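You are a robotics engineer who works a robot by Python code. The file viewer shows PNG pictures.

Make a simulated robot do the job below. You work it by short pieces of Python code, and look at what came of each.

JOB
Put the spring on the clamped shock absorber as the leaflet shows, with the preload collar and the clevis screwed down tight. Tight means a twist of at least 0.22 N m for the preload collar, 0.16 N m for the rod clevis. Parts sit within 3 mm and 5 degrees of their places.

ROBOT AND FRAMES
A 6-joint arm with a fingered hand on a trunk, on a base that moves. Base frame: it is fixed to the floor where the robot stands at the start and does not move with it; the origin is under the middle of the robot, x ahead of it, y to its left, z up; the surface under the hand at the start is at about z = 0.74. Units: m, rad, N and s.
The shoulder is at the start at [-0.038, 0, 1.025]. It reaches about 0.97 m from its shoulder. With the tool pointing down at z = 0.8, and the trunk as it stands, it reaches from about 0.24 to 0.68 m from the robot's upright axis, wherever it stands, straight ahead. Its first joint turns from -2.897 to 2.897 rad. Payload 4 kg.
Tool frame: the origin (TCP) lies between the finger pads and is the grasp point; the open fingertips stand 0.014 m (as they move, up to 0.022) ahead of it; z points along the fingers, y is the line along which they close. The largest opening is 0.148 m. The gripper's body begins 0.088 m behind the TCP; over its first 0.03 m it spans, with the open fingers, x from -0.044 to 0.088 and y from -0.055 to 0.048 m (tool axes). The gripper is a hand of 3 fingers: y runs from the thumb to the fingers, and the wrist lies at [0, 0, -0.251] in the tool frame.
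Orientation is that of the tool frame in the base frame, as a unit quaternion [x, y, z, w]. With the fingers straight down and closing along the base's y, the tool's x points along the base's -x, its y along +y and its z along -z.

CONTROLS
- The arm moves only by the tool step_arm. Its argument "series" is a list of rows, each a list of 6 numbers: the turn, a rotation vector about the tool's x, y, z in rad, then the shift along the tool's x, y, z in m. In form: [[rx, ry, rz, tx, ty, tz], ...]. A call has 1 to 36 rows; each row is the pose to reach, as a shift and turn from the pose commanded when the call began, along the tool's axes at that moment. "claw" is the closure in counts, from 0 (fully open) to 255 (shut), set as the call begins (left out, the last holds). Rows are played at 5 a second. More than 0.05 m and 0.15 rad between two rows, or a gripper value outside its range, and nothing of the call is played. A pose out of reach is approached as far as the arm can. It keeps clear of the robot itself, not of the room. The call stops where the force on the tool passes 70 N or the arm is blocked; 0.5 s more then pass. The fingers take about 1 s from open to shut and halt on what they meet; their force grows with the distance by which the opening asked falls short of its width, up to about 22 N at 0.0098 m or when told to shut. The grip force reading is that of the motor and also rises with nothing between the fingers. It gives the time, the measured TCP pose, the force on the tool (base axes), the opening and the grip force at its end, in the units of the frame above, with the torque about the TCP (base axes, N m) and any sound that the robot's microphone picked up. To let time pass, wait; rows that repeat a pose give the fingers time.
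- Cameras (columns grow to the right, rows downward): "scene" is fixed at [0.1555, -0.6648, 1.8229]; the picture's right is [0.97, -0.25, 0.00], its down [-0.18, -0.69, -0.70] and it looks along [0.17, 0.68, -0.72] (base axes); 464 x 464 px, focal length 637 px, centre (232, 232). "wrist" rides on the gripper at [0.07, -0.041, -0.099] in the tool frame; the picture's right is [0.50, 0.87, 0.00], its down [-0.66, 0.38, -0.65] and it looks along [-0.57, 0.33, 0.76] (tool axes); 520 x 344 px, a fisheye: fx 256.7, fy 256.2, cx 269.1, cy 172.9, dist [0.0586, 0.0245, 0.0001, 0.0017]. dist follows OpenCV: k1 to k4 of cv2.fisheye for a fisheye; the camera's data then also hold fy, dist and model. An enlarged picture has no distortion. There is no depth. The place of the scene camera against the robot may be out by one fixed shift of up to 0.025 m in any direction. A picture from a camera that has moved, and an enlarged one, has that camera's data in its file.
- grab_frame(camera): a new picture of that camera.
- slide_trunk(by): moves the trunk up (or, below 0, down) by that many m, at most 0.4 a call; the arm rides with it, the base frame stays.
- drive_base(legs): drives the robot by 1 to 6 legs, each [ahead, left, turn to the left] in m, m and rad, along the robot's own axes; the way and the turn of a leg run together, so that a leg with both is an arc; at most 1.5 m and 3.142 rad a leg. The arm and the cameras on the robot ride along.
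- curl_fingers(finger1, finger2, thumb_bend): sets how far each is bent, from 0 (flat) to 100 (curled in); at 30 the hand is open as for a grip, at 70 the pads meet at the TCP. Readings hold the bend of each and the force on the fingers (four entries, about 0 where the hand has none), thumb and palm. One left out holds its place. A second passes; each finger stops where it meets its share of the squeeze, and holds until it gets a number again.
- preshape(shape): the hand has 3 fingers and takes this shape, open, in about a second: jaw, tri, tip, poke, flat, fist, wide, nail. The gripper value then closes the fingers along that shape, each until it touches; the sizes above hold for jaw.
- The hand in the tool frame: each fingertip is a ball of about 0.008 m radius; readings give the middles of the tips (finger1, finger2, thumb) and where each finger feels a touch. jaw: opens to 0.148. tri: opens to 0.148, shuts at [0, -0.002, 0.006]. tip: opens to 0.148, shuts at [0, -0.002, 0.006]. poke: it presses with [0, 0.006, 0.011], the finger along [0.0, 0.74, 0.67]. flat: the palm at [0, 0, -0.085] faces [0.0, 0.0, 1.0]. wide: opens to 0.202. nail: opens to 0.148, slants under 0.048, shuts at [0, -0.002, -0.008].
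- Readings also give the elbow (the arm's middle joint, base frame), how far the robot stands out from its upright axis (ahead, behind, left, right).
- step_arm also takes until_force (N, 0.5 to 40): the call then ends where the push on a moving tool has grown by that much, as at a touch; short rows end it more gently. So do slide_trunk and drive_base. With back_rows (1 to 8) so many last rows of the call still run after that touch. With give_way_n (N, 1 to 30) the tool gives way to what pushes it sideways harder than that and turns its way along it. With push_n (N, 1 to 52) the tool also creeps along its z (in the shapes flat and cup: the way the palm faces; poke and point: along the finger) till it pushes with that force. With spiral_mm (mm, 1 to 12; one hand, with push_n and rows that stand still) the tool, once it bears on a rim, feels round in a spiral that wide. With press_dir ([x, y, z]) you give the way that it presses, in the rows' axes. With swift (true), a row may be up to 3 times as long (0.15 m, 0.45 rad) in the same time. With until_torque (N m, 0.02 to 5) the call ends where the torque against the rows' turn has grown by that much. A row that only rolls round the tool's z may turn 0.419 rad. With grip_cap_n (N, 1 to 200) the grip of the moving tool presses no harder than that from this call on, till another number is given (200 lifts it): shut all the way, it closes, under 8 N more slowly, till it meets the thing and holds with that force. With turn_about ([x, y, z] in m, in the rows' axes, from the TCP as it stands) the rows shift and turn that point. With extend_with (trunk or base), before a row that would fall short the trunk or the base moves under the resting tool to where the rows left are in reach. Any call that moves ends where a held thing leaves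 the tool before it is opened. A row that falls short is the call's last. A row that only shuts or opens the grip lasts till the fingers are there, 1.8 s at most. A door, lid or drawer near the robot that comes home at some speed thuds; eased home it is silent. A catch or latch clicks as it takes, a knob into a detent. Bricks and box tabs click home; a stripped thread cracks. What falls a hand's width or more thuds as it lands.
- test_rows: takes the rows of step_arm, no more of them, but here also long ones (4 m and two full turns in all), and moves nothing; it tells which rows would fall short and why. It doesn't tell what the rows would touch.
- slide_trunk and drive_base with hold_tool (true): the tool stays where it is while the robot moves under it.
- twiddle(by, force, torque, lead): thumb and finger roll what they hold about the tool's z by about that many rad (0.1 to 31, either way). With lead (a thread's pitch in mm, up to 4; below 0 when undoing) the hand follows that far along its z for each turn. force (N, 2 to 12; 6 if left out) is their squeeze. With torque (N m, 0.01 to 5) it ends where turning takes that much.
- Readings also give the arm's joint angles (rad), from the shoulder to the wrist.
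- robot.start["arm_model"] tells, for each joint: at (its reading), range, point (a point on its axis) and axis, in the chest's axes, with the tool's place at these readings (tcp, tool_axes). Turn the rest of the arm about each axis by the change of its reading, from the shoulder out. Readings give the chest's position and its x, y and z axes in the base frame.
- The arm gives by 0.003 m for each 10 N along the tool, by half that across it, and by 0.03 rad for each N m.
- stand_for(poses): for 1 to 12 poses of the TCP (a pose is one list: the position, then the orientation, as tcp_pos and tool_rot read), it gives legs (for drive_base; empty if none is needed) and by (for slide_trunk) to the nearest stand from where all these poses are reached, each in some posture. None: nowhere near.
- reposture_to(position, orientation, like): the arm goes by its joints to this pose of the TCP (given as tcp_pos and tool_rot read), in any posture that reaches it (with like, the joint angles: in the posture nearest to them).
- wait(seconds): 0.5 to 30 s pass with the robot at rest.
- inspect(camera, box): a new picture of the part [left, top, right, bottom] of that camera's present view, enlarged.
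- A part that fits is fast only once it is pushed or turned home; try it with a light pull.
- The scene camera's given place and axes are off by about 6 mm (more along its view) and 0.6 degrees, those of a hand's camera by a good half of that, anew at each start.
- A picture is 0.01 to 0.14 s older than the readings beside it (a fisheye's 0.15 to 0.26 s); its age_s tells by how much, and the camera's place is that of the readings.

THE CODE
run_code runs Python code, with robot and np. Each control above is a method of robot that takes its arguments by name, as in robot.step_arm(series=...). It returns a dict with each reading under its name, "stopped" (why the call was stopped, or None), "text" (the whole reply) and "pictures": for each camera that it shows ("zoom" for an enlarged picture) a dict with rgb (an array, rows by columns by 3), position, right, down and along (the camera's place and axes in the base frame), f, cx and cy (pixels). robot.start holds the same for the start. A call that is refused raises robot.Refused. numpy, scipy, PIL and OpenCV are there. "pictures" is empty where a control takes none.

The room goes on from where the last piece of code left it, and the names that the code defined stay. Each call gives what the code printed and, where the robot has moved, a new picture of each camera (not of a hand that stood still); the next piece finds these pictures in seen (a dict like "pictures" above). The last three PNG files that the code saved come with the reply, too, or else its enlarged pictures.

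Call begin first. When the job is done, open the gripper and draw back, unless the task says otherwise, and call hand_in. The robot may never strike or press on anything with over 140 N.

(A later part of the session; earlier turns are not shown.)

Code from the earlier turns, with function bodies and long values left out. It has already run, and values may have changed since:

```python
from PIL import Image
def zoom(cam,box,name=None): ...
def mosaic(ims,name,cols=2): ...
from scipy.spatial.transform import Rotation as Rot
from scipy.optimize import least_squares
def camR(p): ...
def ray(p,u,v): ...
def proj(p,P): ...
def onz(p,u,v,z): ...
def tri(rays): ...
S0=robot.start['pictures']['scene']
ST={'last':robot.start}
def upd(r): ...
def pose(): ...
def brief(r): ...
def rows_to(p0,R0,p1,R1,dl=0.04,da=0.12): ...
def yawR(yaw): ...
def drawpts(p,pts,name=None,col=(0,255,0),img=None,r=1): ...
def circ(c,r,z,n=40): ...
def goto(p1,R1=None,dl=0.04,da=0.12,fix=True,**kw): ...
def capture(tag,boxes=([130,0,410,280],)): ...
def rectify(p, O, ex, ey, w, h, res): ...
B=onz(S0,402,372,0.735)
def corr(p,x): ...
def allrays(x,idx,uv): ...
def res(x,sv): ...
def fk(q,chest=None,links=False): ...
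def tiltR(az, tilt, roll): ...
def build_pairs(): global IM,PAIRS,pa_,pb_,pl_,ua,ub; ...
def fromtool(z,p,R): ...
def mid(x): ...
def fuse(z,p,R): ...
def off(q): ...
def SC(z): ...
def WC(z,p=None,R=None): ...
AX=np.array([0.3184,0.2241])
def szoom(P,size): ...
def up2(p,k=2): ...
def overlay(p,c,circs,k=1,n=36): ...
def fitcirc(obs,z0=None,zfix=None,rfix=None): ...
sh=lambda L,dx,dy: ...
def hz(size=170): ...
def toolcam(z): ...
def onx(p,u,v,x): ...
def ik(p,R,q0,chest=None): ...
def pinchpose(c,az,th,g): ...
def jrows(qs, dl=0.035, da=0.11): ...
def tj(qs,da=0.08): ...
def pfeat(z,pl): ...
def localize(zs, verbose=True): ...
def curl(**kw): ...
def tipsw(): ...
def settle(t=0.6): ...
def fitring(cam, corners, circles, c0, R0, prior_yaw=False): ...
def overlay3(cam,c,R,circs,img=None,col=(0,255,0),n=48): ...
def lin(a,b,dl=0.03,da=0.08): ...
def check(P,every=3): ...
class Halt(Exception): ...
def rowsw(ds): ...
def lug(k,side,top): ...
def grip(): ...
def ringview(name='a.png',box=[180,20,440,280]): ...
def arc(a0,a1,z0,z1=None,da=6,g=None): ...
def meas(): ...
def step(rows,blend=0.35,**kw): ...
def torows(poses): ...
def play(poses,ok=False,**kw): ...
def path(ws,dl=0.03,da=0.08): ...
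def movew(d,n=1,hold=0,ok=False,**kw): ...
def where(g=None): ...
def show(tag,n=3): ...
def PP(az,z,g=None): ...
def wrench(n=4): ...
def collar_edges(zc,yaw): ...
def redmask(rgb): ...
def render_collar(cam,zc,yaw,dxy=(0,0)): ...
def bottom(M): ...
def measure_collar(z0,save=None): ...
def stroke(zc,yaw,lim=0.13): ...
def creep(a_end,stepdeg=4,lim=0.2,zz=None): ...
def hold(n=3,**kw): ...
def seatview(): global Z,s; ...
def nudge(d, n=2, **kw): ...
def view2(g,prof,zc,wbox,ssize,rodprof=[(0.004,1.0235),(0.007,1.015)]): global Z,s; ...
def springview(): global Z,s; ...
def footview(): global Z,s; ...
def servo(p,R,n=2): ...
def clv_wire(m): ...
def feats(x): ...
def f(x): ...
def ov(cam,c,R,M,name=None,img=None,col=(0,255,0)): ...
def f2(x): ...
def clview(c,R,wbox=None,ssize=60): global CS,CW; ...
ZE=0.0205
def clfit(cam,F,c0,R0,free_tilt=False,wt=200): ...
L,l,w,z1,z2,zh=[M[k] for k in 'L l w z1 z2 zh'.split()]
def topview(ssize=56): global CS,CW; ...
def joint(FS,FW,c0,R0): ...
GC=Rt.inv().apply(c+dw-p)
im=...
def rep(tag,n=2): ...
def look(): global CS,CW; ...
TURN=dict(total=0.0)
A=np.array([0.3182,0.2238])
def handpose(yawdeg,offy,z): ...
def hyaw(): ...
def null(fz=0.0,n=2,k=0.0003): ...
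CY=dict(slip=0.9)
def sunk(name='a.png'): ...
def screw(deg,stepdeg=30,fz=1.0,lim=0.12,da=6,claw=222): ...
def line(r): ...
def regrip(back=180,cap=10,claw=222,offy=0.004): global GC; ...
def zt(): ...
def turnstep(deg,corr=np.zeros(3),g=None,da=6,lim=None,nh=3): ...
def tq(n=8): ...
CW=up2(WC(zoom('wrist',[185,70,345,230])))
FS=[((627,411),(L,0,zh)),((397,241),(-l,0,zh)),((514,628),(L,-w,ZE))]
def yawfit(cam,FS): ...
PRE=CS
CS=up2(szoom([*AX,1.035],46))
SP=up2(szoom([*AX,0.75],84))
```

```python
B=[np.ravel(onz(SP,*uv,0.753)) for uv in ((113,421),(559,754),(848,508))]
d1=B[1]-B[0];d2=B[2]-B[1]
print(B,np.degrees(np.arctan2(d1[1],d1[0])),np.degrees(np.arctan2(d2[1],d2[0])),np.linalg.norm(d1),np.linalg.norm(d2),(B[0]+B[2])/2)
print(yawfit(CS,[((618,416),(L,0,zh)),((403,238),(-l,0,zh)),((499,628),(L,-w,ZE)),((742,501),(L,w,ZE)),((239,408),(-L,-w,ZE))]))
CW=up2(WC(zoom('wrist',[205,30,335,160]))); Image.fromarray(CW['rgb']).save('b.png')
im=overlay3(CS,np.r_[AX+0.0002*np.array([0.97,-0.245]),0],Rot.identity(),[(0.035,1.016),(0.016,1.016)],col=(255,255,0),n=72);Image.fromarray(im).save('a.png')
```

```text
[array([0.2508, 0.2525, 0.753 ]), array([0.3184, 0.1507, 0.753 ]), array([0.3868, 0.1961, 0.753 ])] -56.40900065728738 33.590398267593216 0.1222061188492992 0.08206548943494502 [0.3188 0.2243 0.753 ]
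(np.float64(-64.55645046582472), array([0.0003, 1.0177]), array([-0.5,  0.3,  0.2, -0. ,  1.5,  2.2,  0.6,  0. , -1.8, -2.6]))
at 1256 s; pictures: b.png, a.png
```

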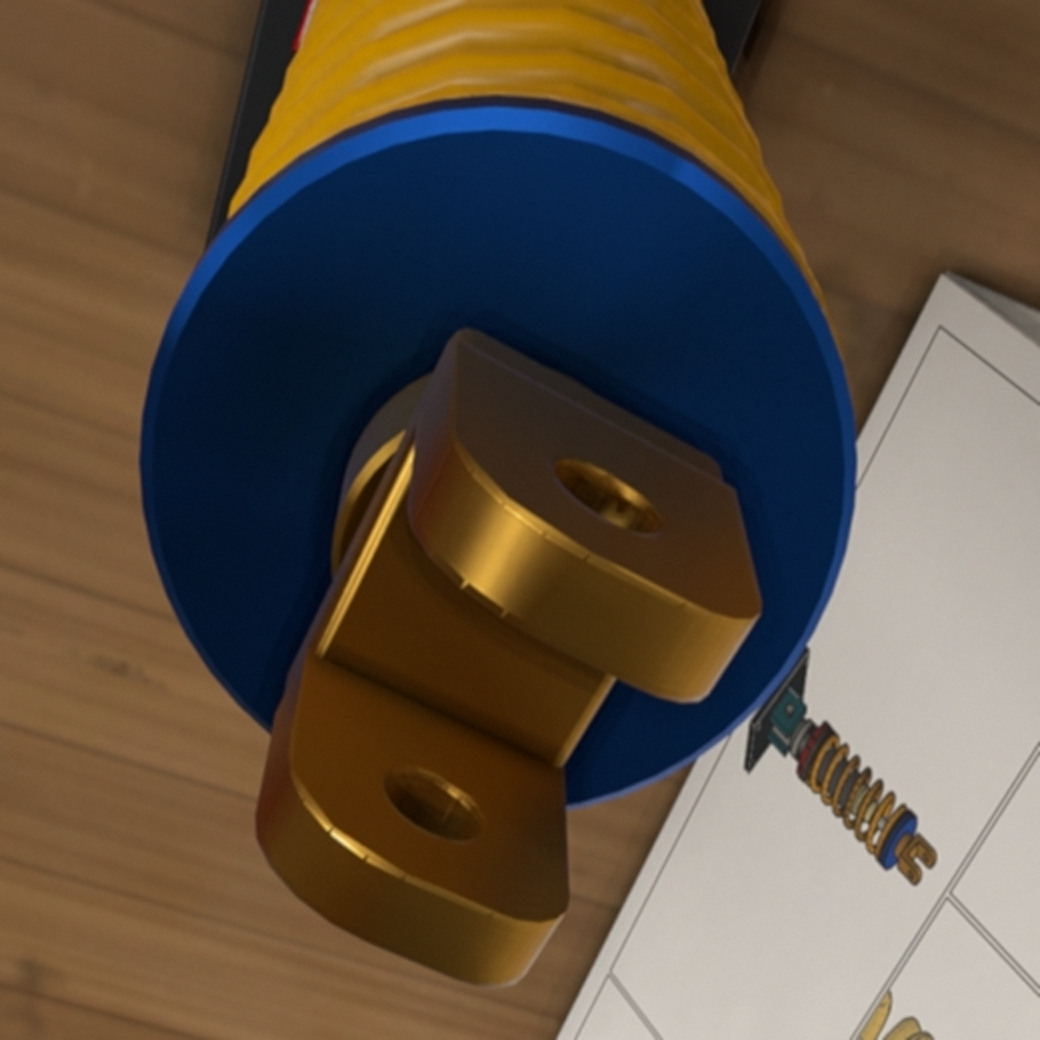

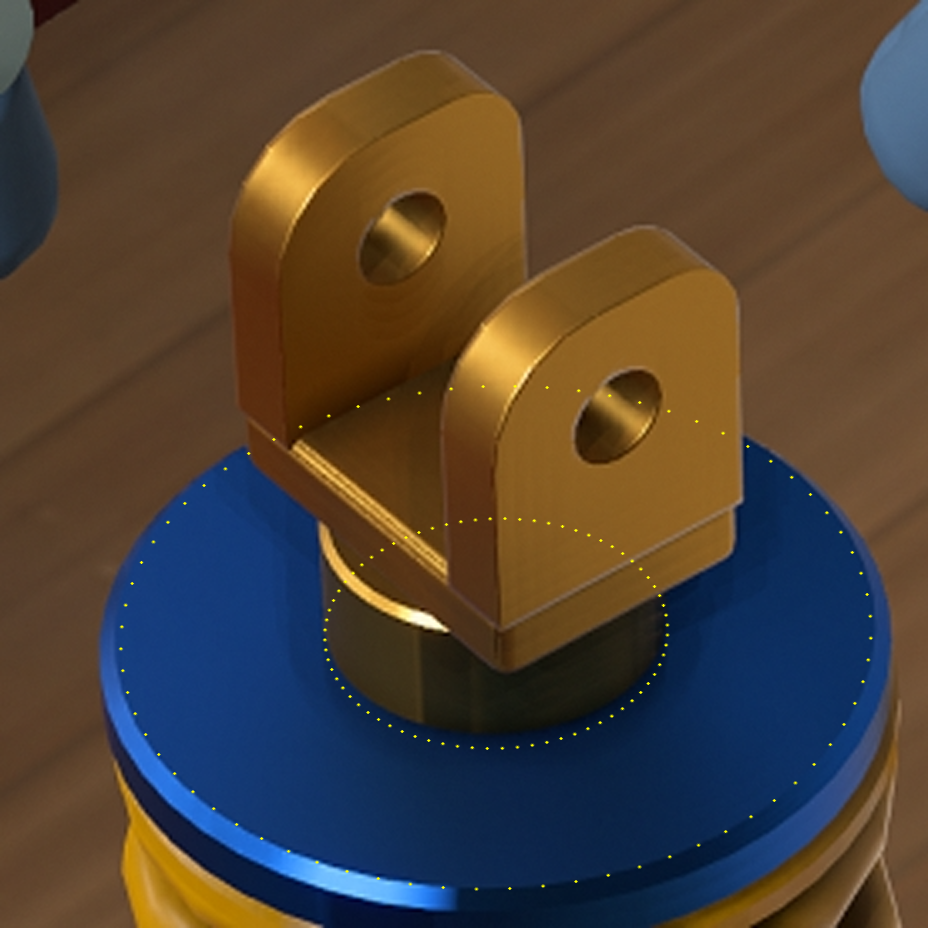

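```python
from scipy import ndimage as ndi
def clyaw(cam=None,rng=(-75,-35),save=None):
    cam=cam or up2(szoom([*AX,1.035],46))
    g=cam['rgb'].astype(float); gx=np.stack([ndi.gaussian_filter(g[:,:,k],1.5,order=(0,1)) for k in range(3)],-1); gy=np.stack([ndi.gaussian_filter(g[:,:,k],1.5,order=(1,0)) for k in range(3)],-1)
    G_=np.minimum(np.sqrt((gx**2+gy**2).sum(-1)),12)
    a=np.linspace(0,2*np.pi,60,endpoint=False)
    X=np.r_[[[L,0.00495*np.cos(t),zh+0.00495*np.sin(t)] for t in a],[[-l,0.00495*np.cos(t),zh+0.00495*np.sin(t)] for t in a]]
    c=np.r_[AX+0.00025*np.array([0.97,-0.245]),1.01775];ys=np.arange(rng[0],rng[1],0.1);sc=[]
    for y in ys:
        uv=proj(cam,c+[0,0,(y+64.6)/360*0.00125]+Rot.from_euler('z',np.radians(y)).apply(X)); sc.append(ndi.map_coordinates(G_,uv[:,::-1].T,order=1).mean())
    sc=ndi.gaussian_filter1d(np.array(sc),2); y=ys[np.argmax(sc)]
    if save: drawpts(cam,c+Rot.from_euler('z',np.radians(y)).apply(X),save,r=0.8)
    return round(y,1),round(sc.max(),1)
print(clyaw(CS,save='a.png'),clyaw(PRE,save='b.png'))
```

```text
(np.float64(-64.3), np.float64(9.9)) (np.float64(-61.1), np.float64(9.1))
at 1256 s; pictures: a.png, b.png
```

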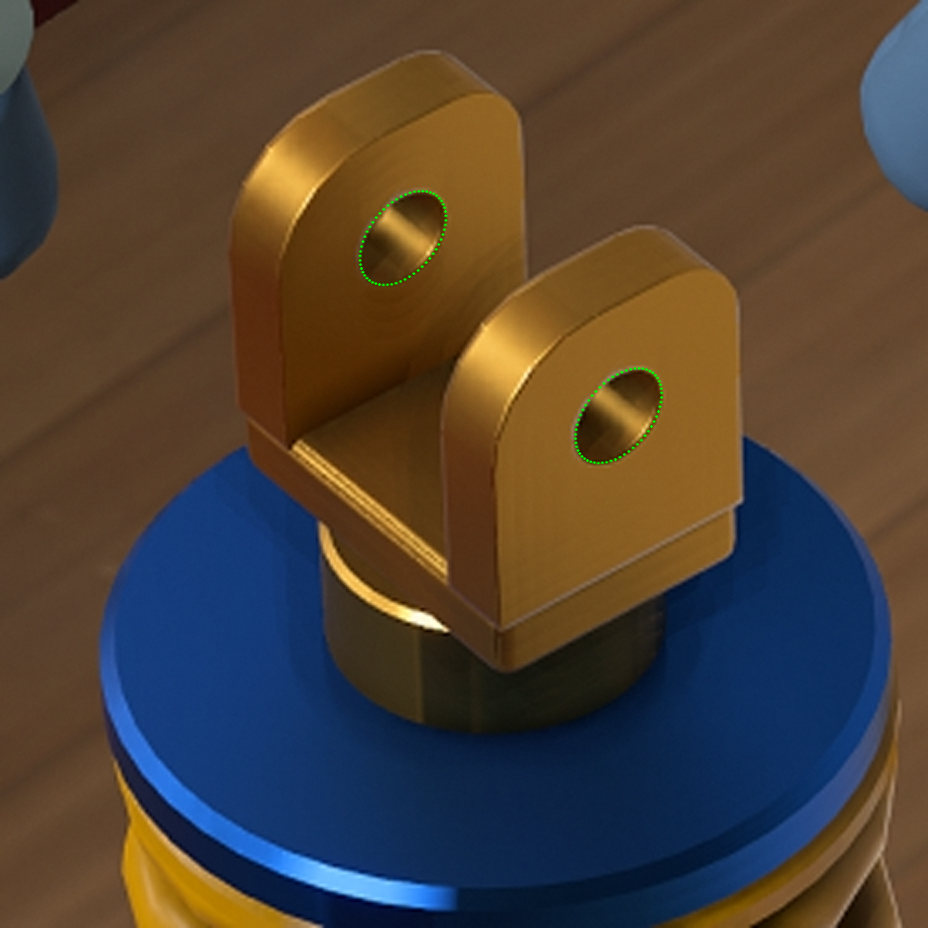

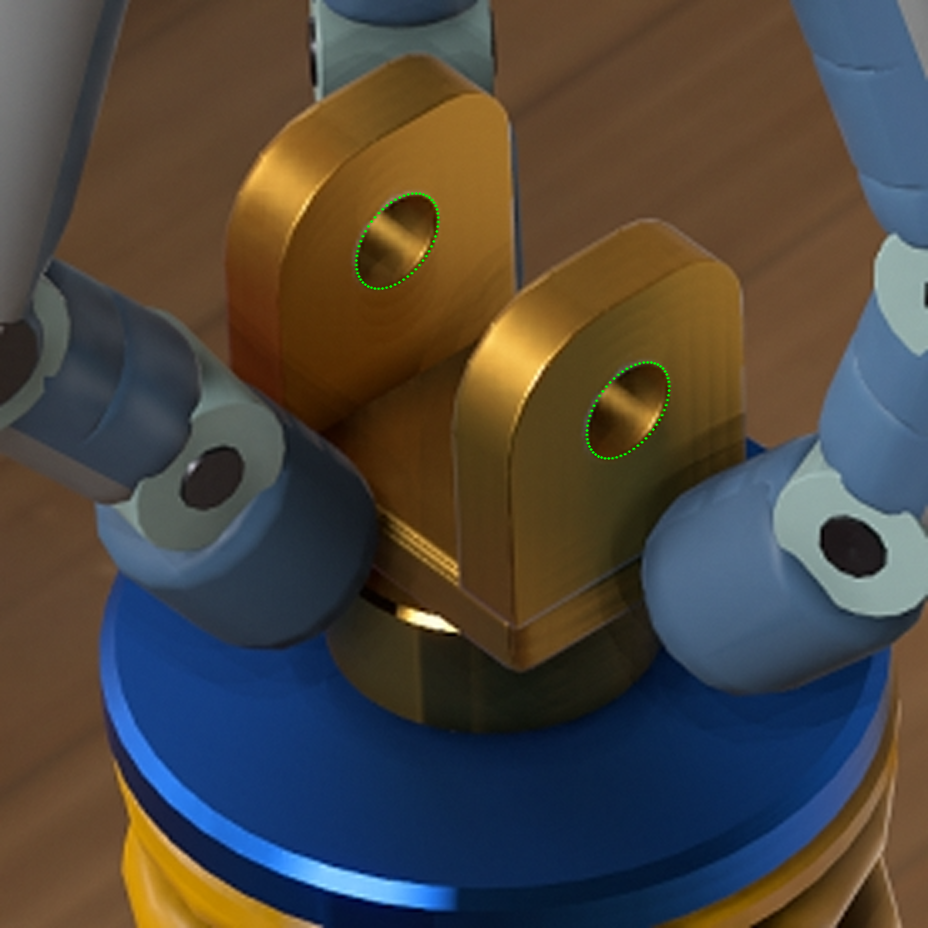

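```python
P0=handpose(-64.3,0.004,zt())
play(path([(P0[0]+[0,0,0.03],P0[1]),P0],dl=0.008),until_force=6); hold(2)
CY['slip']=-64.3-hyaw(); regrip(back=0,cap=13,claw=228); CY['slip']=0
LOG=[]
def probe(d,n=6):
    F=np.array(ST['last'].get('mean force',[0,0,0]),float)
    r=turnstep(d,np.clip(F*0.00015,-0.0004,0.0004),da=0.7,nh=3)
    if r['stopped']: print(r['stopped'])
    Fs=[];T=[]
    for i in range(n):
        r2=settle(0.5);Fs.append(r2['mean force']);T.append(r2['ft_torque'][2])
    F=np.mean(Fs,0);p,R=meas();t=np.mean(T)+np.cross(p-np.r_[A,p[2]],F)[2];y,sc=clyaw()
    LOG.append((d,hyaw(),y,t));print('d %.1f hand %.1f clevis %.1f (%.1f) tz %.3f'%(d,hyaw(),y,sc,t),np.round(F,1),r2['finger forces'][:2],r2['finger forces'][4],r.get('sound',''))
    return y,t
for i in range(10):
    y,t=probe(-2.5,5)
    if y>-47 or t<-0.3: break
```

```text
1268.2 [0.317, 0.2236, 1.0417] F [10.2, 10.2] [2.5, 0.0] [[0.0244, 0.0114, 0.0047], [-0.0251, 0.011, 0.0049], [-0.0005, -0.018, 0.0017]] [[0.0197, 0.0107, 0.0052], [-0.02, 0.0106, 0.0046], [0.0004, -0.0116, 0.0033]] [0.65, 0.27, -0.45]
GC [-0.1  1.7 23.1] yaw -64.4
d -2.5 hand -61.8 clevis -64.5 (8.9) tz -0.123 [ 1.9 -1.8 -0.1] [9.4, 12.8] 1.9 
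d -2.5 hand -59.6 clevis -61.8 (9.1) tz -0.195 [ 1.6 -1.7  0. ] [10.5, 13.2] 1.3 
d -2.5 hand -57.0 clevis -60.4 (9.1) tz -0.167 [ 2.3 -0.7  0.2] [11.2, 13.3] 1.0 
d -2.5 hand -54.8 clevis -57.9 (9.5) tz -0.158 [ 0.4  0.4 -0.2] [11.9, 11.9] 1.2 
d -2.5 hand -52.1 clevis -55.2 (9.7) tz -0.117 [ 1.8  1.7 -0.2] [12.2, 12.0] 0.6 
d -2.5 hand -49.4 clevis -50.9 (10.2) tz -0.050 [-0.   1.2  0. ] [12.2, 10.7] 1.1 
d -2.5 hand -46.7 clevis -47.7 (10.3) tz -0.067 [-0.3 -1.4  0. ] [11.7, 11.5] 1.9 
d -2.5 hand -44.3 clevis -45.8 (10.4) tz -0.027 [ 0.3  1.7 -0. ] [12.3, 11.4] 0.8
at 1302 s; pictures: scene, wrist, 1281_zoom.png, 1288_zoom.png, 1295_zoom.png
```

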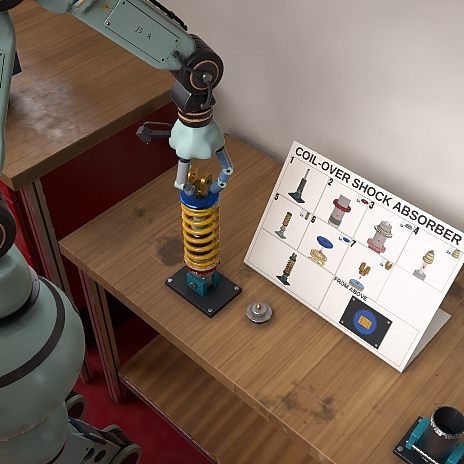

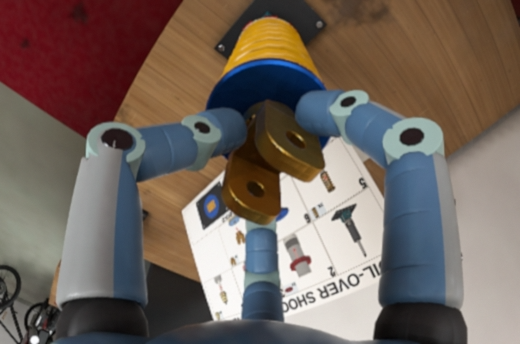

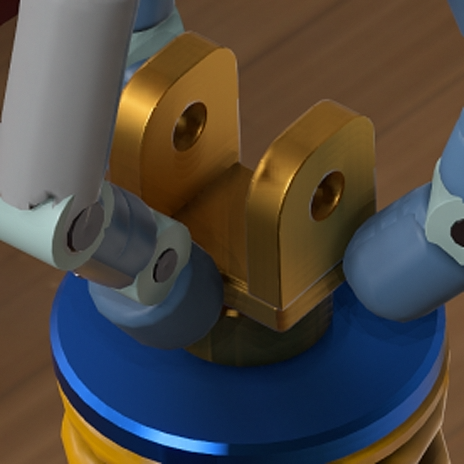

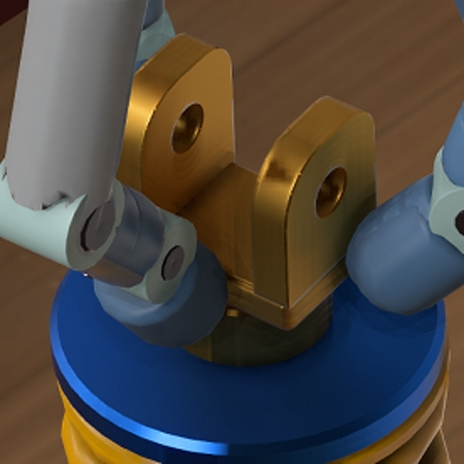

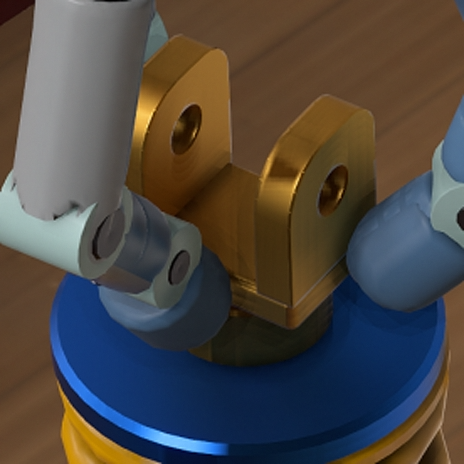

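```python
for i in range(4): y,t=probe(2.5,6)
while y>-57.5: y,t=probe(2.0,8)
print(y,t)
```

```text
d 2.5 hand -46.8 clevis -47.6 (10.4) tz 0.038 [-0.9 -2.  -0. ] [12.0, 12.1] 1.9 
d 2.5 hand -48.9 clevis -49.2 (10.1) tz 0.046 [-2.9  0.6  0.1] [13.3, 11.4] 1.4 
d 2.5 hand -51.4 clevis -51.6 (10.2) tz 0.074 [-0.4  0.8  0.1] [13.1, 12.0] 1.2 
d 2.5 hand -53.7 clevis -53.4 (9.9) tz 0.098 [-0.8  0.1 -0.2] [12.6, 11.4] 1.1 
d 2.0 hand -56.1 clevis -55.3 (9.8) tz 0.124 [-1.5  0.  -0.5] [13.1, 11.8] 1.0 
d 2.0 hand -57.8 clevis -56.6 (9.7) tz 0.133 [0.6 2.5 2. ] [14.0, 12.3] 0.6 
d 2.0 hand -59.7 clevis -58.4 (9.2) tz 0.164 [-0.1  2.3 -0.1] [13.7, 11.9] 0.7 
-58.4 0.16441704635661708
at 1338 s; pictures: scene, wrist, 1338_zoom.png, 1348_zoom.png, 1358_zoom.png
```

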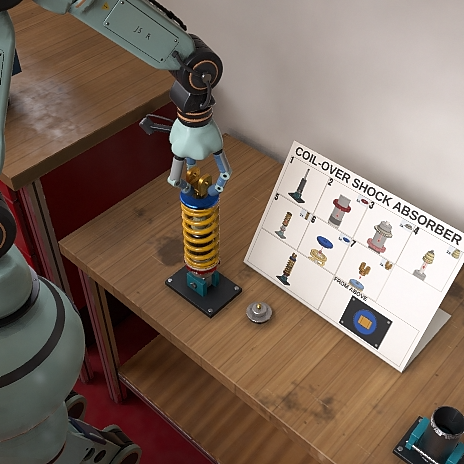

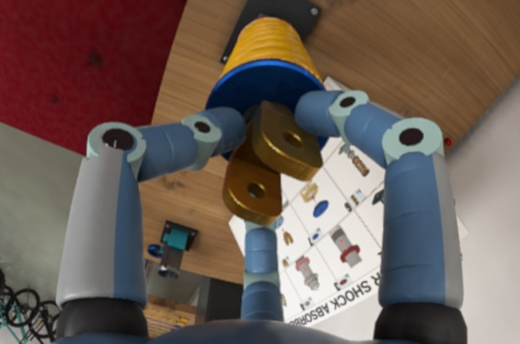

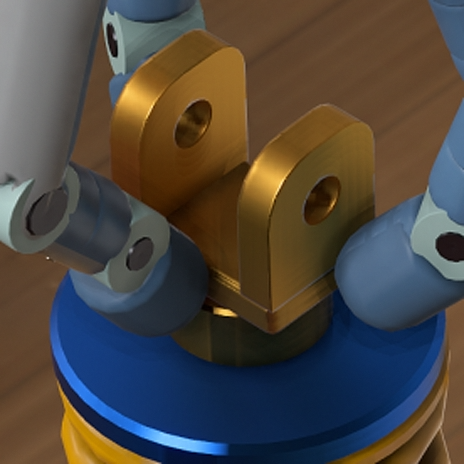

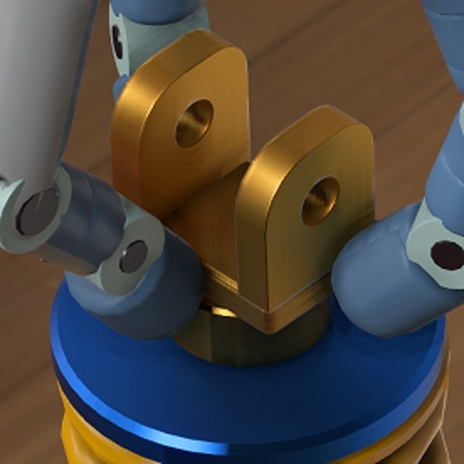

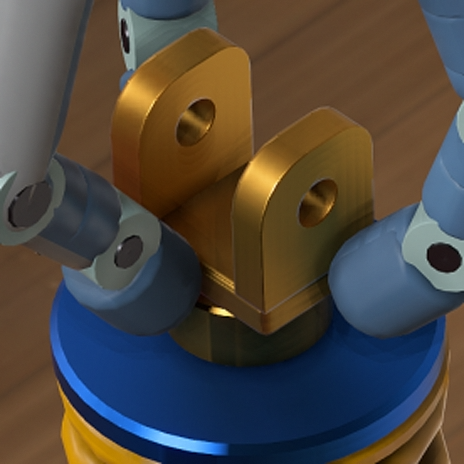

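```python
from scipy.optimize import minimize
def holefit(y0,z0,nimg=2,save=None):
    cams=[SC(zoom('scene',[180,170,226,216])) for i in range(1)]
    box=proj(SC(S0),[*AX,z0+0.036])[0]
    cams=[SC(zoom('scene',[187,157,215,185])) for i in range(0)] or [up2(szoom([*AX,1.052],40)) for i in range(nimg)]
    cam=cams[0];g=np.mean([c['rgb'].astype(float) for c in cams],0)
    gx=np.stack([ndi.gaussian_filter(g[:,:,k],2.0,order=(0,1)) for k in range(3)],-1); gy=np.stack([ndi.gaussian_filter(g[:,:,k],2.0,order=(1,0)) for k in range(3)],-1)
    G_=np.sqrt((gx**2+gy**2).sum(-1))
    a=np.linspace(0,2*np.pi,120,endpoint=False)
    s_=1 if np.cos(np.radians(y0+56))>0 else -1
    X=np.r_[[[s_*L,0.00495*np.cos(t),zh+0.00495*np.sin(t)] for t in a],[[-s_*l,0.00495*np.cos(t),zh+0.00495*np.sin(t)] for t in a]]
    def pts(x): return np.r_[AX+0.00025*np.array([0.97,-0.245]),z0+x[1]*1e-4]+Rot.from_euler('z',np.radians(y0+x[0]*0.3)).apply(X)
    def cost(x): return -np.log(2+ndi.map_coordinates(G_,proj(cam,pts(x))[:,::-1].T,order=1)).mean()
    best=min(([i,j] for i in range(-30,31,2) for j in range(-8,9,2)),key=cost)
    s=minimize(cost,best,method='Nelder-Mead',options=dict(xatol=0.005,fatol=1e-7,initial_simplex=np.array(best)+np.array([[0,0],[1,0],[0,1.]])))
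    y,z=y0+s.x[0]*0.3,z0+s.x[1]*1e-4
    if save: drawpts(cam,pts(s.x),save,r=0.7)
    ph=((z-1.01775)/0.00125*360-(y+64.6)+180)%360-180
    print('yaw %.2f z %.3f mm phase %.1f deg score %.2f'%(y,(z-1.01775)*1000,ph,-s.fun)); return y,z,ph
holefit(-58,1.0178,save='a.png');holefit(-58,1.0178)
for i in range(5):
    line(turnstep(-6,da=2)); holefit(hyaw(),1.0178)
```

```text
yaw -58.19 z -0.181 mm phase -58.7 deg score 2.42
yaw -58.20 z -0.182 mm phase -58.8 deg score 2.42
1782.0 F [-0.3  1.3  0.1] tz 0.006 fing [12.8, 12.6] 1.3 z 1.0421 j7 -0.363  
yaw -58.18 z -0.174 mm phase -56.5 deg score 2.42
1775.9 F [-0.2 -2.2 -0.2] tz -0.138 fing [11.7, 13.1] 1.9 z 1.0426 j7 -0.466  
yaw -54.11 z -0.148 mm phase -53.0 deg score 2.50
1769.8 F [ 1.3 -0.9 -0. ] tz 0.054 fing [11.7, 12.3] 1.3 z 1.0428 j7 -0.567  
yaw -38.99 z -0.078 mm phase -48.1 deg score 2.55
1763.8 F [-0.3 -3.   0. ] tz -0.086 fing [10.9, 13.1] 2.0 z 1.0416 j7 -0.679  
yaw -38.98 z -0.072 mm phase -46.2 deg score 2.45
1757.9 F [ 0.2 -1.  -0.4] tz -0.038 fing [12.6, 13.6] 1.5 z 1.0425 j7 -0.78  
yaw -31.31 z -0.060 mm phase -50.4 deg score 1.66
at 1346 s; pictures: scene, wrist, a.png
```

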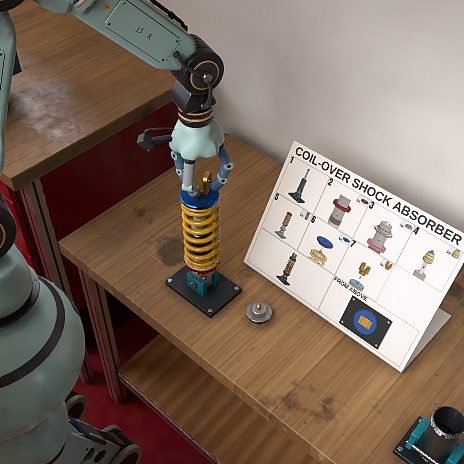

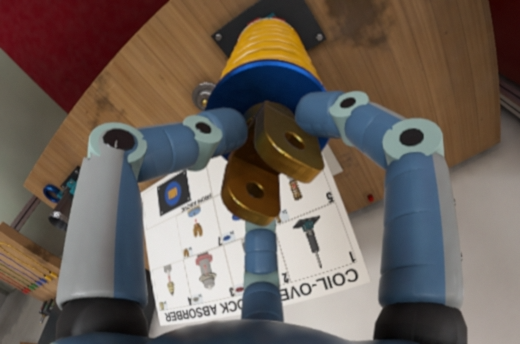

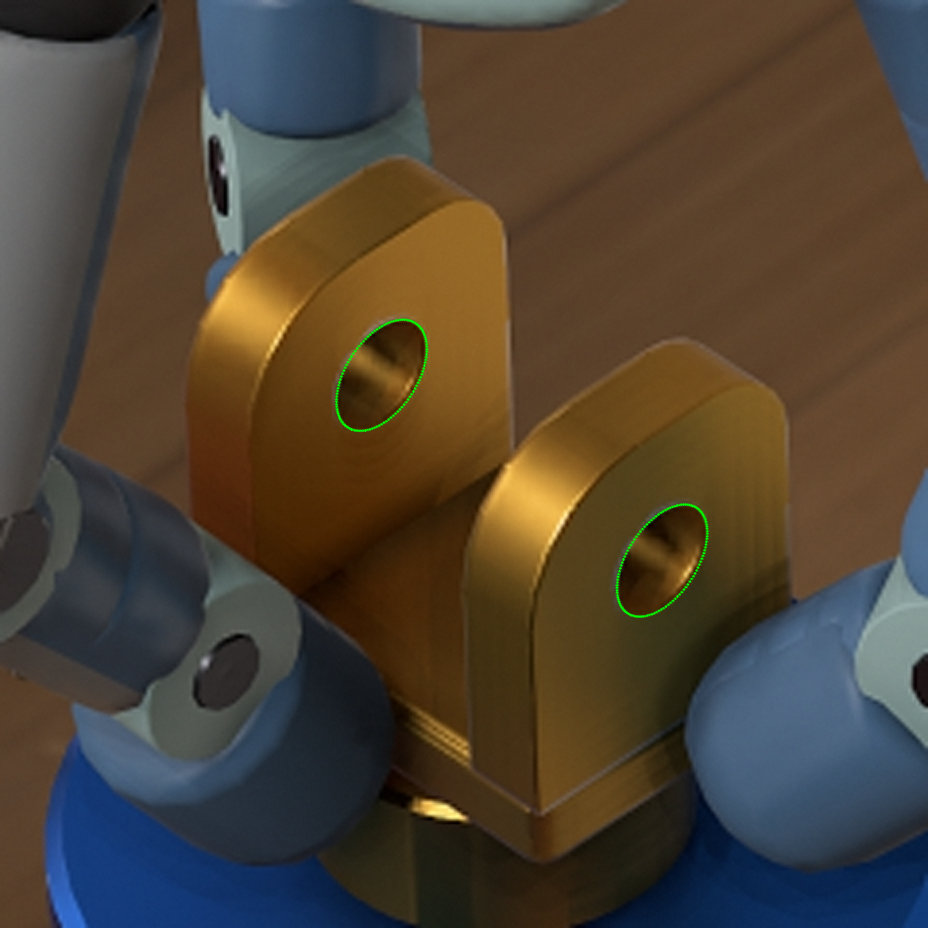

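```python
def zt(): return 1.0432-0.00125*(TURN['total']-1329)/360
def regrip(back=180,cap=13,claw=228,offy=0.004,yaw=None):
    global GC
    y=hyaw()
    if yaw is not None: back+=(yaw-(y+back)+180)%360-180
    if max(ST['last']['finger forces'][:2])>1:
        if 'mean force' in ST['last']: null(0,1)
        hold(3,claw=125,ok=True)
    ST['cmd']=meas()
    n=max(2,int(np.ceil(abs(back)/7.5))); P=[handpose(y+back*(i+1)/n,0.002+(offy-0.002)*(i+1)/n,zt()) for i in range(n)]
    play(P+[P[-1]]*2); servo(*P[-1],n=1)
    hold(3,claw=170,grip_cap_n=6); hold(4,claw=192,ok=True); 
    if 'mean force' in ST['last']: null(0,1)
    hold(4,claw=claw,grip_cap_n=cap,ok=True)
    if 'mean force' in ST['last']: null(0,2)
    r=ST['last'];p,R=meas(); GC=R.inv().apply(np.r_[A,p[2]-0.0231]-p); print('grip',r['finger forces'],'GC',np.round(GC*1000,1),'yaw %.1f'%hyaw())
hit=screw(-(36-hyaw()),claw=228,fz=-0.3)
for k in range(4):
    if hit: break
    regrip(-180); hit=screw(-180,stepdeg=45,claw=228,fz=-0.3)
print(hit,TURN,hyaw())
```

```text
1727.7 F [ 0.1 -2.3 -0.4] tz -0.041 fing [12.3, 12.3] 1.9 z 1.0426 j7 -1.312  
1697.6 F [3.1 0.5 0.4] tz -0.033 fing [11.2, 13.8] 1.5 z 1.0419 j7 -1.833  
1691.5 F [ 0.7 -0.1 -0.3] tz -0.009 fing [12.5, 13.3] 1.0 z 1.0416 j7 -1.939  
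grip [11.6, 12.2, 0.1, 0.1, 1.6, 0.0] GC [-0.6  0.9 23.1] yaw -144.0
1646.7 F [ 2.3 -1.9 -2. ] tz -0.020 fing [11.0, 12.3] 1.3 z 1.0417 j7 0.424  
1601.9 F [ 1.2 -0.1 -2.6] tz -0.009 fing [11.6, 12.3] 2.1 z 1.0419 j7 -0.36  
1556.8 F [0.7 0.3 0.1] tz 0.010 fing [12.8, 13.0] 2.0 z 1.0417 j7 -1.147  
1511.5 F [ 0.9  2.9 -0.5] tz 0.002 fing [11.8, 13.4] 0.8 z 1.0430 j7 -1.943  
grip [10.7, 10.5, 0.0, 0.0, 3.3, 0.0] GC [ 0.9  1.6 23.1] yaw -144.1
1466.6 F [ 0.1  0.  -2.4] tz -0.070 fing [11.2, 12.1] 3.5 z 1.0404 j7 0.417  
1421.4 F [-2.6  0.6  0. ] tz -0.034 fing [12.7, 11.4] 4.1 z 1.0412 j7 -0.372  
1376.3 F [-0.8  0.1 -0.9] tz -0.041 fing [12.5, 12.3] 2.7 z 1.0413 j7 -1.155  
1331.9 F [-0.4  0.3  0. ] tz -0.020 fing [12.5, 12.4] 2.5 z 1.0404 j7 -1.927  
grip [10.5, 10.8, 0.0, 0.0, 2.5, 0.0] GC [ 0.   1.2 23.1] yaw -144.3
1287.0 F [-0.3 -0.2  0.2] tz -0.029 fing [10.6, 11.1] 3.4 z 1.0432 j7 0.422  
1242.2 F [ 0.4  1.8 -0.5] tz -0.042 fing [12.0, 11.2] 2.3 z 1.0430 j7 -0.36  
1196.8 F [-2.5 -0.3  0. ] tz -0.021 fing [11.8, 10.7] 2.4 z 1.0439 j7 -1.152  
1151.9 F [-0.3 -1.3 -2.2] tz -0.012 fing [12.3, 11.8] 2.6 z 1.0434 j7 -1.929  
grip [10.8, 11.1, 0.0, 0.1, 2.5, 0.0] GC [ 0.   1.4 23.1] yaw -144.4
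1106.7 F [2.2 1.  0. ] tz 0.008 fing [11.8, 11.9] 2.3 z 1.0439 j7 0.421  
1061.9 F [ 0.4 -1.4  0.3] tz -0.029 fing [11.3, 12.4] 2.5 z 1.0440 j7 -0.365  
1016.8 F [-0.6 -0.1 -0.4] tz -0.051 fing [12.1, 11.8] 1.9 z 1.0436 j7 -1.148  
 971.9 F [ 0.5 -1.1  0.1] tz -0.021 fing [12.5, 12.2] 1.6 z 1.0446 j7 -1.927  
False {'total': np.float64(971.8658824707329)} 35.63744225623381
at 1451 s; pictures: scene, wrist
```

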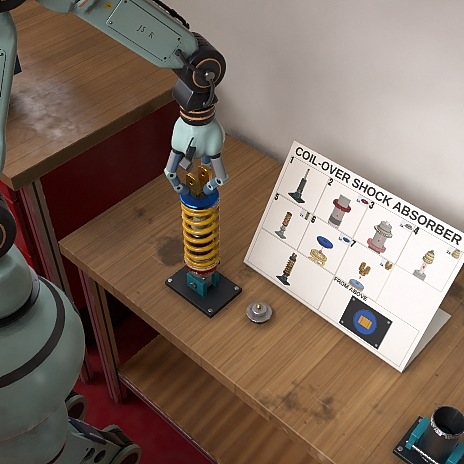

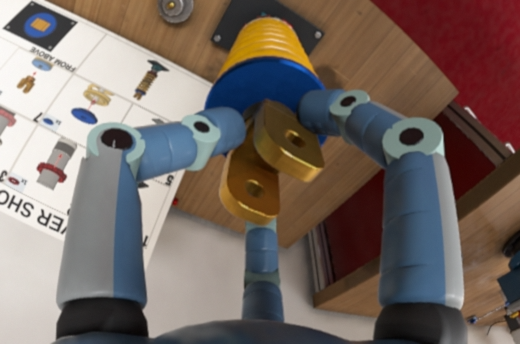

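```python
def zexp(): return 1.01775+0.00125*(1790-TURN['total'])/360
REF=[]
for k in range(4):
    regrip(-180); hit=screw(-76,stepdeg=38,claw=228,fz=-0.3)
    REF.append((TURN['total'],)+holefit(hyaw()-4,zexp()))
    if not hit: hit=screw(-104,stepdeg=52,claw=228,fz=-0.3)
    if hit: break
if not hit:
    regrip(-180); hit=screw(-88,stepdeg=44,claw=228,fz=0.3)
print(hit,TURN,hyaw()); print(sunk())
```

```text
grip [10.0, 10.3, 0.1, 0.1, 3.4, 0.1] GC [-0.7 -0.2 23.1] yaw -144.5
 934.1 F [-1.  -0.6 -1.1] tz -0.039 fing [10.1, 11.1] 3.2 z 1.0439 j7 0.548  
 895.8 F [-1.3 -3.5  0.2] tz -0.047 fing [10.7, 12.6] 3.8 z 1.0438 j7 -0.117  
yaw -69.75 z 3.000 mm phase 149.1 deg score 2.18
 843.8 F [ 2.1 -1.4 -0. ] tz -0.009 fing [11.0, 12.9] 2.6 z 1.0451 j7 -1.016  
 791.5 F [ 2.1 -0.9 -0.3] tz -0.008 fing [11.5, 12.9] 2.7 z 1.0440 j7 -1.927  
grip [10.4, 10.3, 0.1, 0.1, 2.8, 0.0] GC [-0.5  0.8 23.1] yaw -144.3
 753.4 F [-0.6 -3.   0. ] tz -0.066 fing [9.9, 12.4] 2.9 z 1.0440 j7 0.553  
 715.8 F [ 0.1 -0.4 -0.1] tz -0.060 fing [10.8, 11.1] 2.6 z 1.0448 j7 -0.106  
yaw -69.82 z 3.621 mm phase -32.0 deg score 2.17
 663.4 F [ 2.1 -1.2 -0. ] tz -0.046 fing [10.7, 12.8] 2.2 z 1.0453 j7 -1.014  
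 612.3 F [3.5 1.3 0. ] tz -0.052 fing [10.6, 13.4] 2.1 z 1.0455 j7 -1.916  
grip [10.5, 10.2, 0.0, 0.1, 2.7, 0.0] GC [-0.2  1.1 23.1] yaw -144.6
 574.5 F [-0.8 -0.5 -0.2] tz -0.070 fing [10.4, 11.2] 3.3 z 1.0464 j7 0.564  
 536.6 F [-0.8  2.3 -0.1] tz -0.004 fing [12.2, 10.6] 2.5 z 1.0459 j7 -0.101  
yaw -70.35 z 4.234 mm phase 145.2 deg score 2.16
 484.4 F [-0.3 -0.  -1.9] tz -0.010 fing [11.6, 11.4] 2.3 z 1.0465 j7 -1.004  
 432.4 F [-0.6  0.6 -2.9] tz -0.030 fing [12.0, 11.4] 2.0 z 1.0468 j7 -1.916  
grip [10.8, 11.1, 0.1, 0.1, 2.8, 0.2] GC [-0.7  1.8 23.1] yaw -145.1
 394.1 F [ 0.6 -0.8  0.3] tz -0.060 fing [11.0, 11.9] 2.6 z 1.0466 j7 0.569  
 356.3 F [-0.6  1.1 -0.6] tz -0.011 fing [12.9, 11.1] 2.6 z 1.0470 j7 -0.103  
yaw -71.01 z 4.846 mm phase -37.9 deg score 2.16
 304.2 F [ 0.4 -0.2 -0.4] tz -0.059 fing [12.0, 12.5] 2.0 z 1.0474 j7 -1.011  
 252.4 F [-0.5  0.8  0. ] tz -0.019 fing [12.3, 12.1] 1.4 z 1.0466 j7 -1.93  
grip [10.9, 10.2, 0.1, 0.0, 2.9, 0.1] GC [ 1.1  0.3 23.1] yaw -145.2
 208.0 F [ 1.9 -0.2 -1.6] tz -0.039 fing [11.7, 11.9] 2.4 z 1.0475 j7 0.457  
 164.7 F [-2.6  1.1  0.2] tz -0.000 fing [12.7, 11.1] 3.4 z 1.0479 j7 -0.302  
False {'total': np.float64(164.66308703776875)} -57.486119564929346
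[np.int64(612), np.int64(615), np.int64(615), np.int64(613)]
at 1591 s; pictures: scene, wrist, a.png
```

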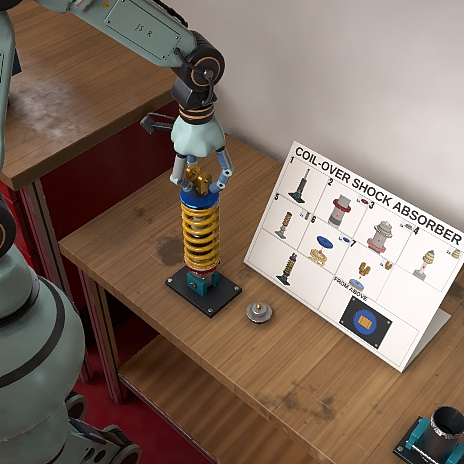

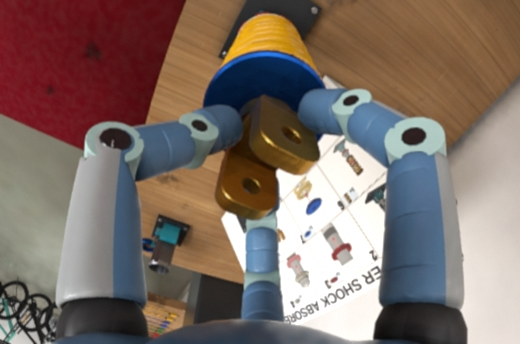

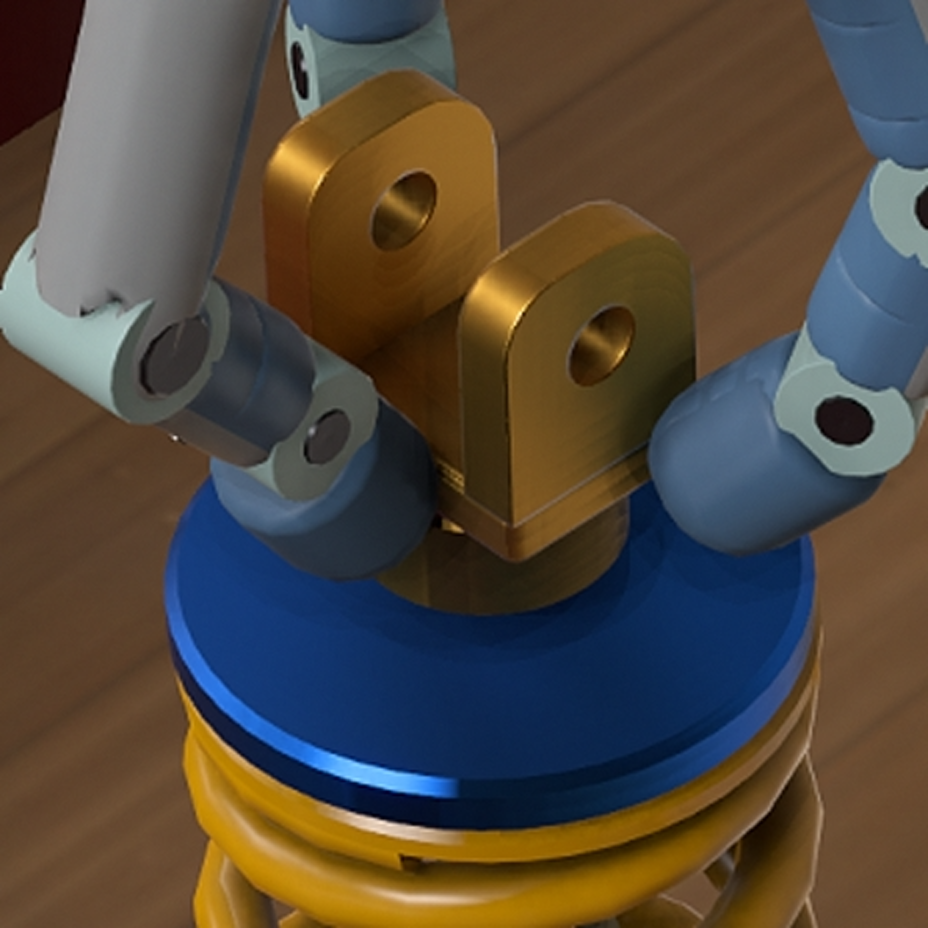

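```python
y,z,ph=holefit(hyaw()-4,zexp())
def zt(): return 1.0422-0.00125*(TURN['total']-1329)/360
regrip(-180,yaw=y+1.0,cap=14,claw=230); TURN['total']=-76-(y-180); print(TURN)
hit=screw(-(TURN['total']-16),stepdeg=30,claw=230,fz=0.5)
REF2=[]
for i in range(3):
    REF2.append(holefit(hyaw()-3,zexp())); line(turnstep(-7,da=2.5))
REF2.append(holefit(hyaw()-3,zexp(),save='a.png'))
```

```text
yaw -59.15 z 5.442 mm phase 121.9 deg score 2.44
grip [12.1, 11.8, 0.0, 0.1, 2.9, 0.0] GC [ 1.5  1.  23.1] yaw -57.9
{'total': np.float64(163.15315988006589)}
 133.3 F [ 2.8 -1.1  0.2] tz -0.014 fing [11.3, 13.8] 2.9 z 1.0454 j7 -0.824  
 103.5 F [-0.3 -0.1  0.1] tz -0.030 fing [12.8, 12.6] 3.1 z 1.0451 j7 -1.347  
  73.1 F [ 1.9 -1.5  0.1] tz -0.019 fing [11.9, 13.1] 3.4 z 1.0454 j7 -1.862  
  43.5 F [ 3.  -0.8 -0.1] tz 0.011 fing [13.2, 13.5] 3.6 z 1.0457 j7 -2.388  
  15.8 F [ 1.2 -1.2  0.1] tz -0.033 fing [13.7, 13.0] 3.0 z 1.0467 j7 -2.859  
yaw 87.54 z 5.928 mm phase 115.0 deg score 1.87
   8.9 F [ 2.9 -1.   0. ] tz -0.035 fing [13.7, 12.9] 3.1 z 1.0467 j7 -2.976  
yaw -265.62 z 5.963 mm phase 118.5 deg score 1.62
   4.5 F [ 4.1 -3.2 -0.7] tz -0.047 fing [15.0, 11.6] 3.3 z 1.0472 j7 -3.018  
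yaw -262.49 z 6.017 mm phase 130.9 deg score 1.60
   2.8 F [ 5.4 -6.9 -0.2] tz -0.023 fing [15.7, 10.4] 4.1 z 1.0474 j7 -3.014  
yaw -265.88 z 5.841 mm phase 83.4 deg score 1.58
at 1615 s; pictures: scene, wrist, a.png
```

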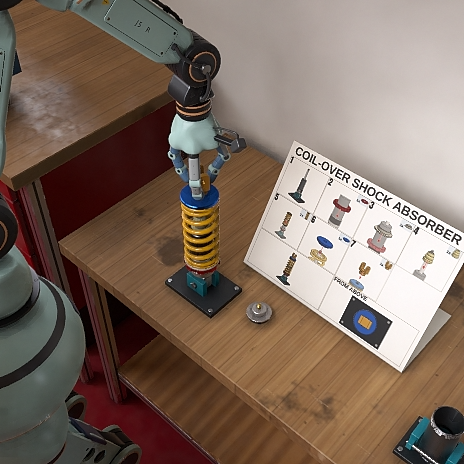

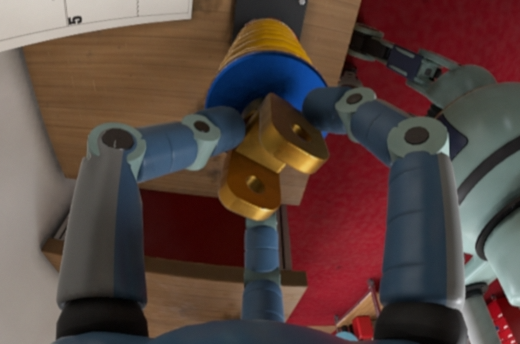

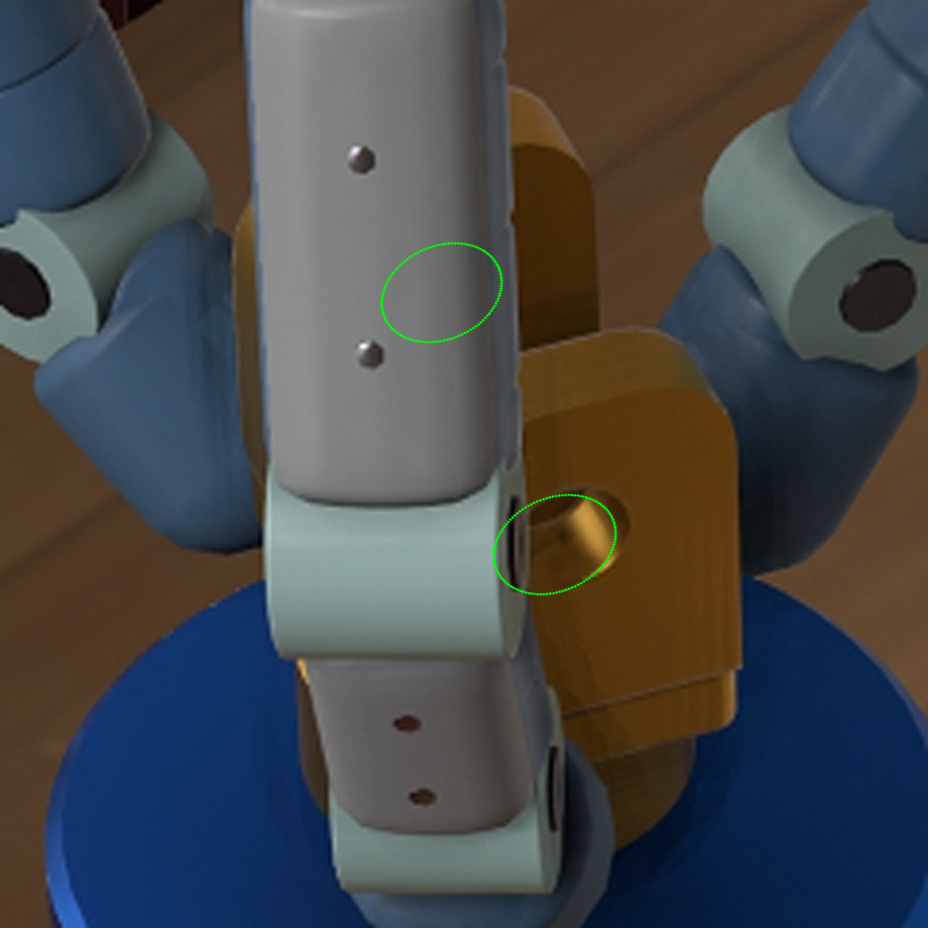

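```python
print(ST['last']['text']); print(ST['cmd'][0],meas()[0],np.degrees((ST['cmd'][1]*meas()[1].inv()).as_rotvec()))
print(robot.test_rows(series=[[0,0,0,0,0,0]])['text'])
```

```text
time_s: 1615.4
tcp_pos: [0.3171, 0.2284, 1.0477]
tool_rot: [0.779, -0.626, 0.014, 0.01]
ft_force: [5.4, -6.9, -0.2]
ft_torque: [0.01, -0.08, 0.0]
grip_width: 0.0391
grasp_force: 13.9
shape: jaw
bend: [58.0, 62.0, 61.0]
finger forces: [15.7, 10.4, 0.0, 0.0, 4.1, 0.1]
fingertips: [[0.028, 0.0123, 0.006], [-0.0224, 0.0108, 0.0046], [0.0002, -0.0194, 0.0031]]
touch: [[0.0222, 0.0127, 0.0049], [-0.0168, 0.0105, 0.0051], [0.0003, -0.0126, 0.0018]]
joint angles: [0.3, 0.143, 0.0, 2.117, -0.014, 0.794, -3.014]
elbow: [0.0543, 0.1533, 1.5125]
out of reach, approached as far as the arm can: row 2 (row 2: joint 6 at its end (1 is at the shoulder); short by 0.003 m and 0.052 rad)
joints allow a turn about the tool's z of: [5.934, 0.0]
trunk travel left (down, up): [-0.304, 0.013]
robot x, y, heading: [-0.0509, 0.1099, 0.636]
stands out: [0.429, 0.26, 0.332, 0.26]
chest position: [-0.0806, 0.0862, 1.1602]
chest axes: [[0.8023, 0.5897, -0.0926], [-0.5922, 0.8058, 0.001], [0.0752, 0.054, 0.9957]]
[0.3195 0.2264 1.0459] [0.3178 0.2286 1.0474] [1.7416 0.8302 8.0404]
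every row is in reach
fingertips at the last pose, as now bent (base frame): [[0.311, 0.201, 1.041], [0.303, 0.25, 1.04], [0.336, 0.235, 1.043]]
at 1615 s; pictures: scene, wrist
```

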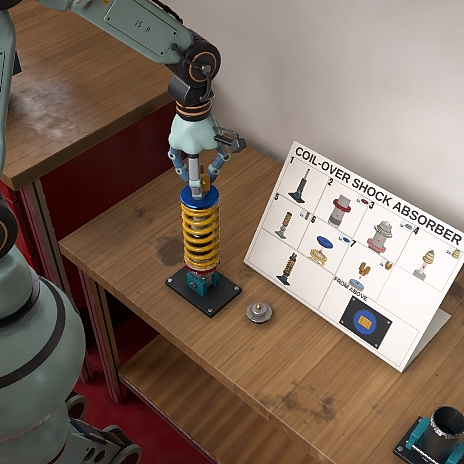

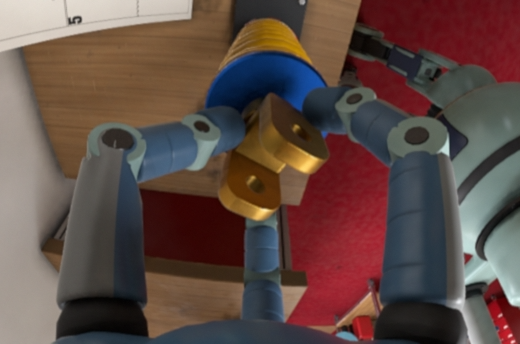

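```python
ST['cmd']=meas(); y0=hyaw(); GC=np.array([0.0003,0.0013,0.0231])
Rn=yawR(np.radians(y0-8)); pn=np.r_[A,1.0466]-Rn.apply([GC[0],GC[1],0])
P=path([(pn,Rn)],da=0.04); r=step(torows(P+[P[-1]]*3),blend=0); TURN['total']+=y0-hyaw(); line(r); null(0.5,2); line(ST['last'])
print(np.degrees((pose()[1]*yawR(np.radians(hyaw())).inv()).as_rotvec()))
hit=screw(150,stepdeg=25,claw=230,fz=0.7); print(hit,hyaw()); print(sunk()); y,z,ph=holefit(hyaw()+3,zexp())
```

```text
10.8 F [3.3 0.2 0.1] tz 0.043 fing [14.0, 12.4] 2.7 z 1.0467 j7 -2.944  
  10.8 F [ 0.9 -2.5  0.1] tz 0.043 fing [14.9, 11.5] 1.7 z 1.0455 j7 -2.944  
[-0.2461  0.0715  0.0002]
  35.6 F [-1.4  0.  -0.2] tz 0.021 fing [11.5, 11.2] 3.7 z 1.0462 j7 -2.519  
  60.5 F [-0.3 -0.9  0.4] tz 0.029 fing [14.0, 12.1] 3.8 z 1.0463 j7 -2.089  
  85.9 F [ 1.7 -2.6  2.9] tz 0.059 fing [13.7, 13.6] 4.7 z 1.0452 j7 -1.641  
 110.9 F [-0.4 -3.   1.2] tz 0.057 fing [14.1, 13.4] 3.9 z 1.0450 j7 -1.203  
 135.6 F [-0.6 -0.7  2.7] tz 0.039 fing [14.6, 13.8] 2.5 z 1.0451 j7 -0.777  
 160.9 F [-1.4  0.5  2.7] tz 0.057 fing [15.1, 13.6] 2.1 z 1.0438 j7 -0.335  
False -55.69298590040628
[np.int64(613), np.int64(615), np.int64(616), np.int64(614)]
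yaw -55.85 z 5.444 mm phase 119.1 deg score 2.57
at 1632 s; pictures: scene, wrist, a.png
```

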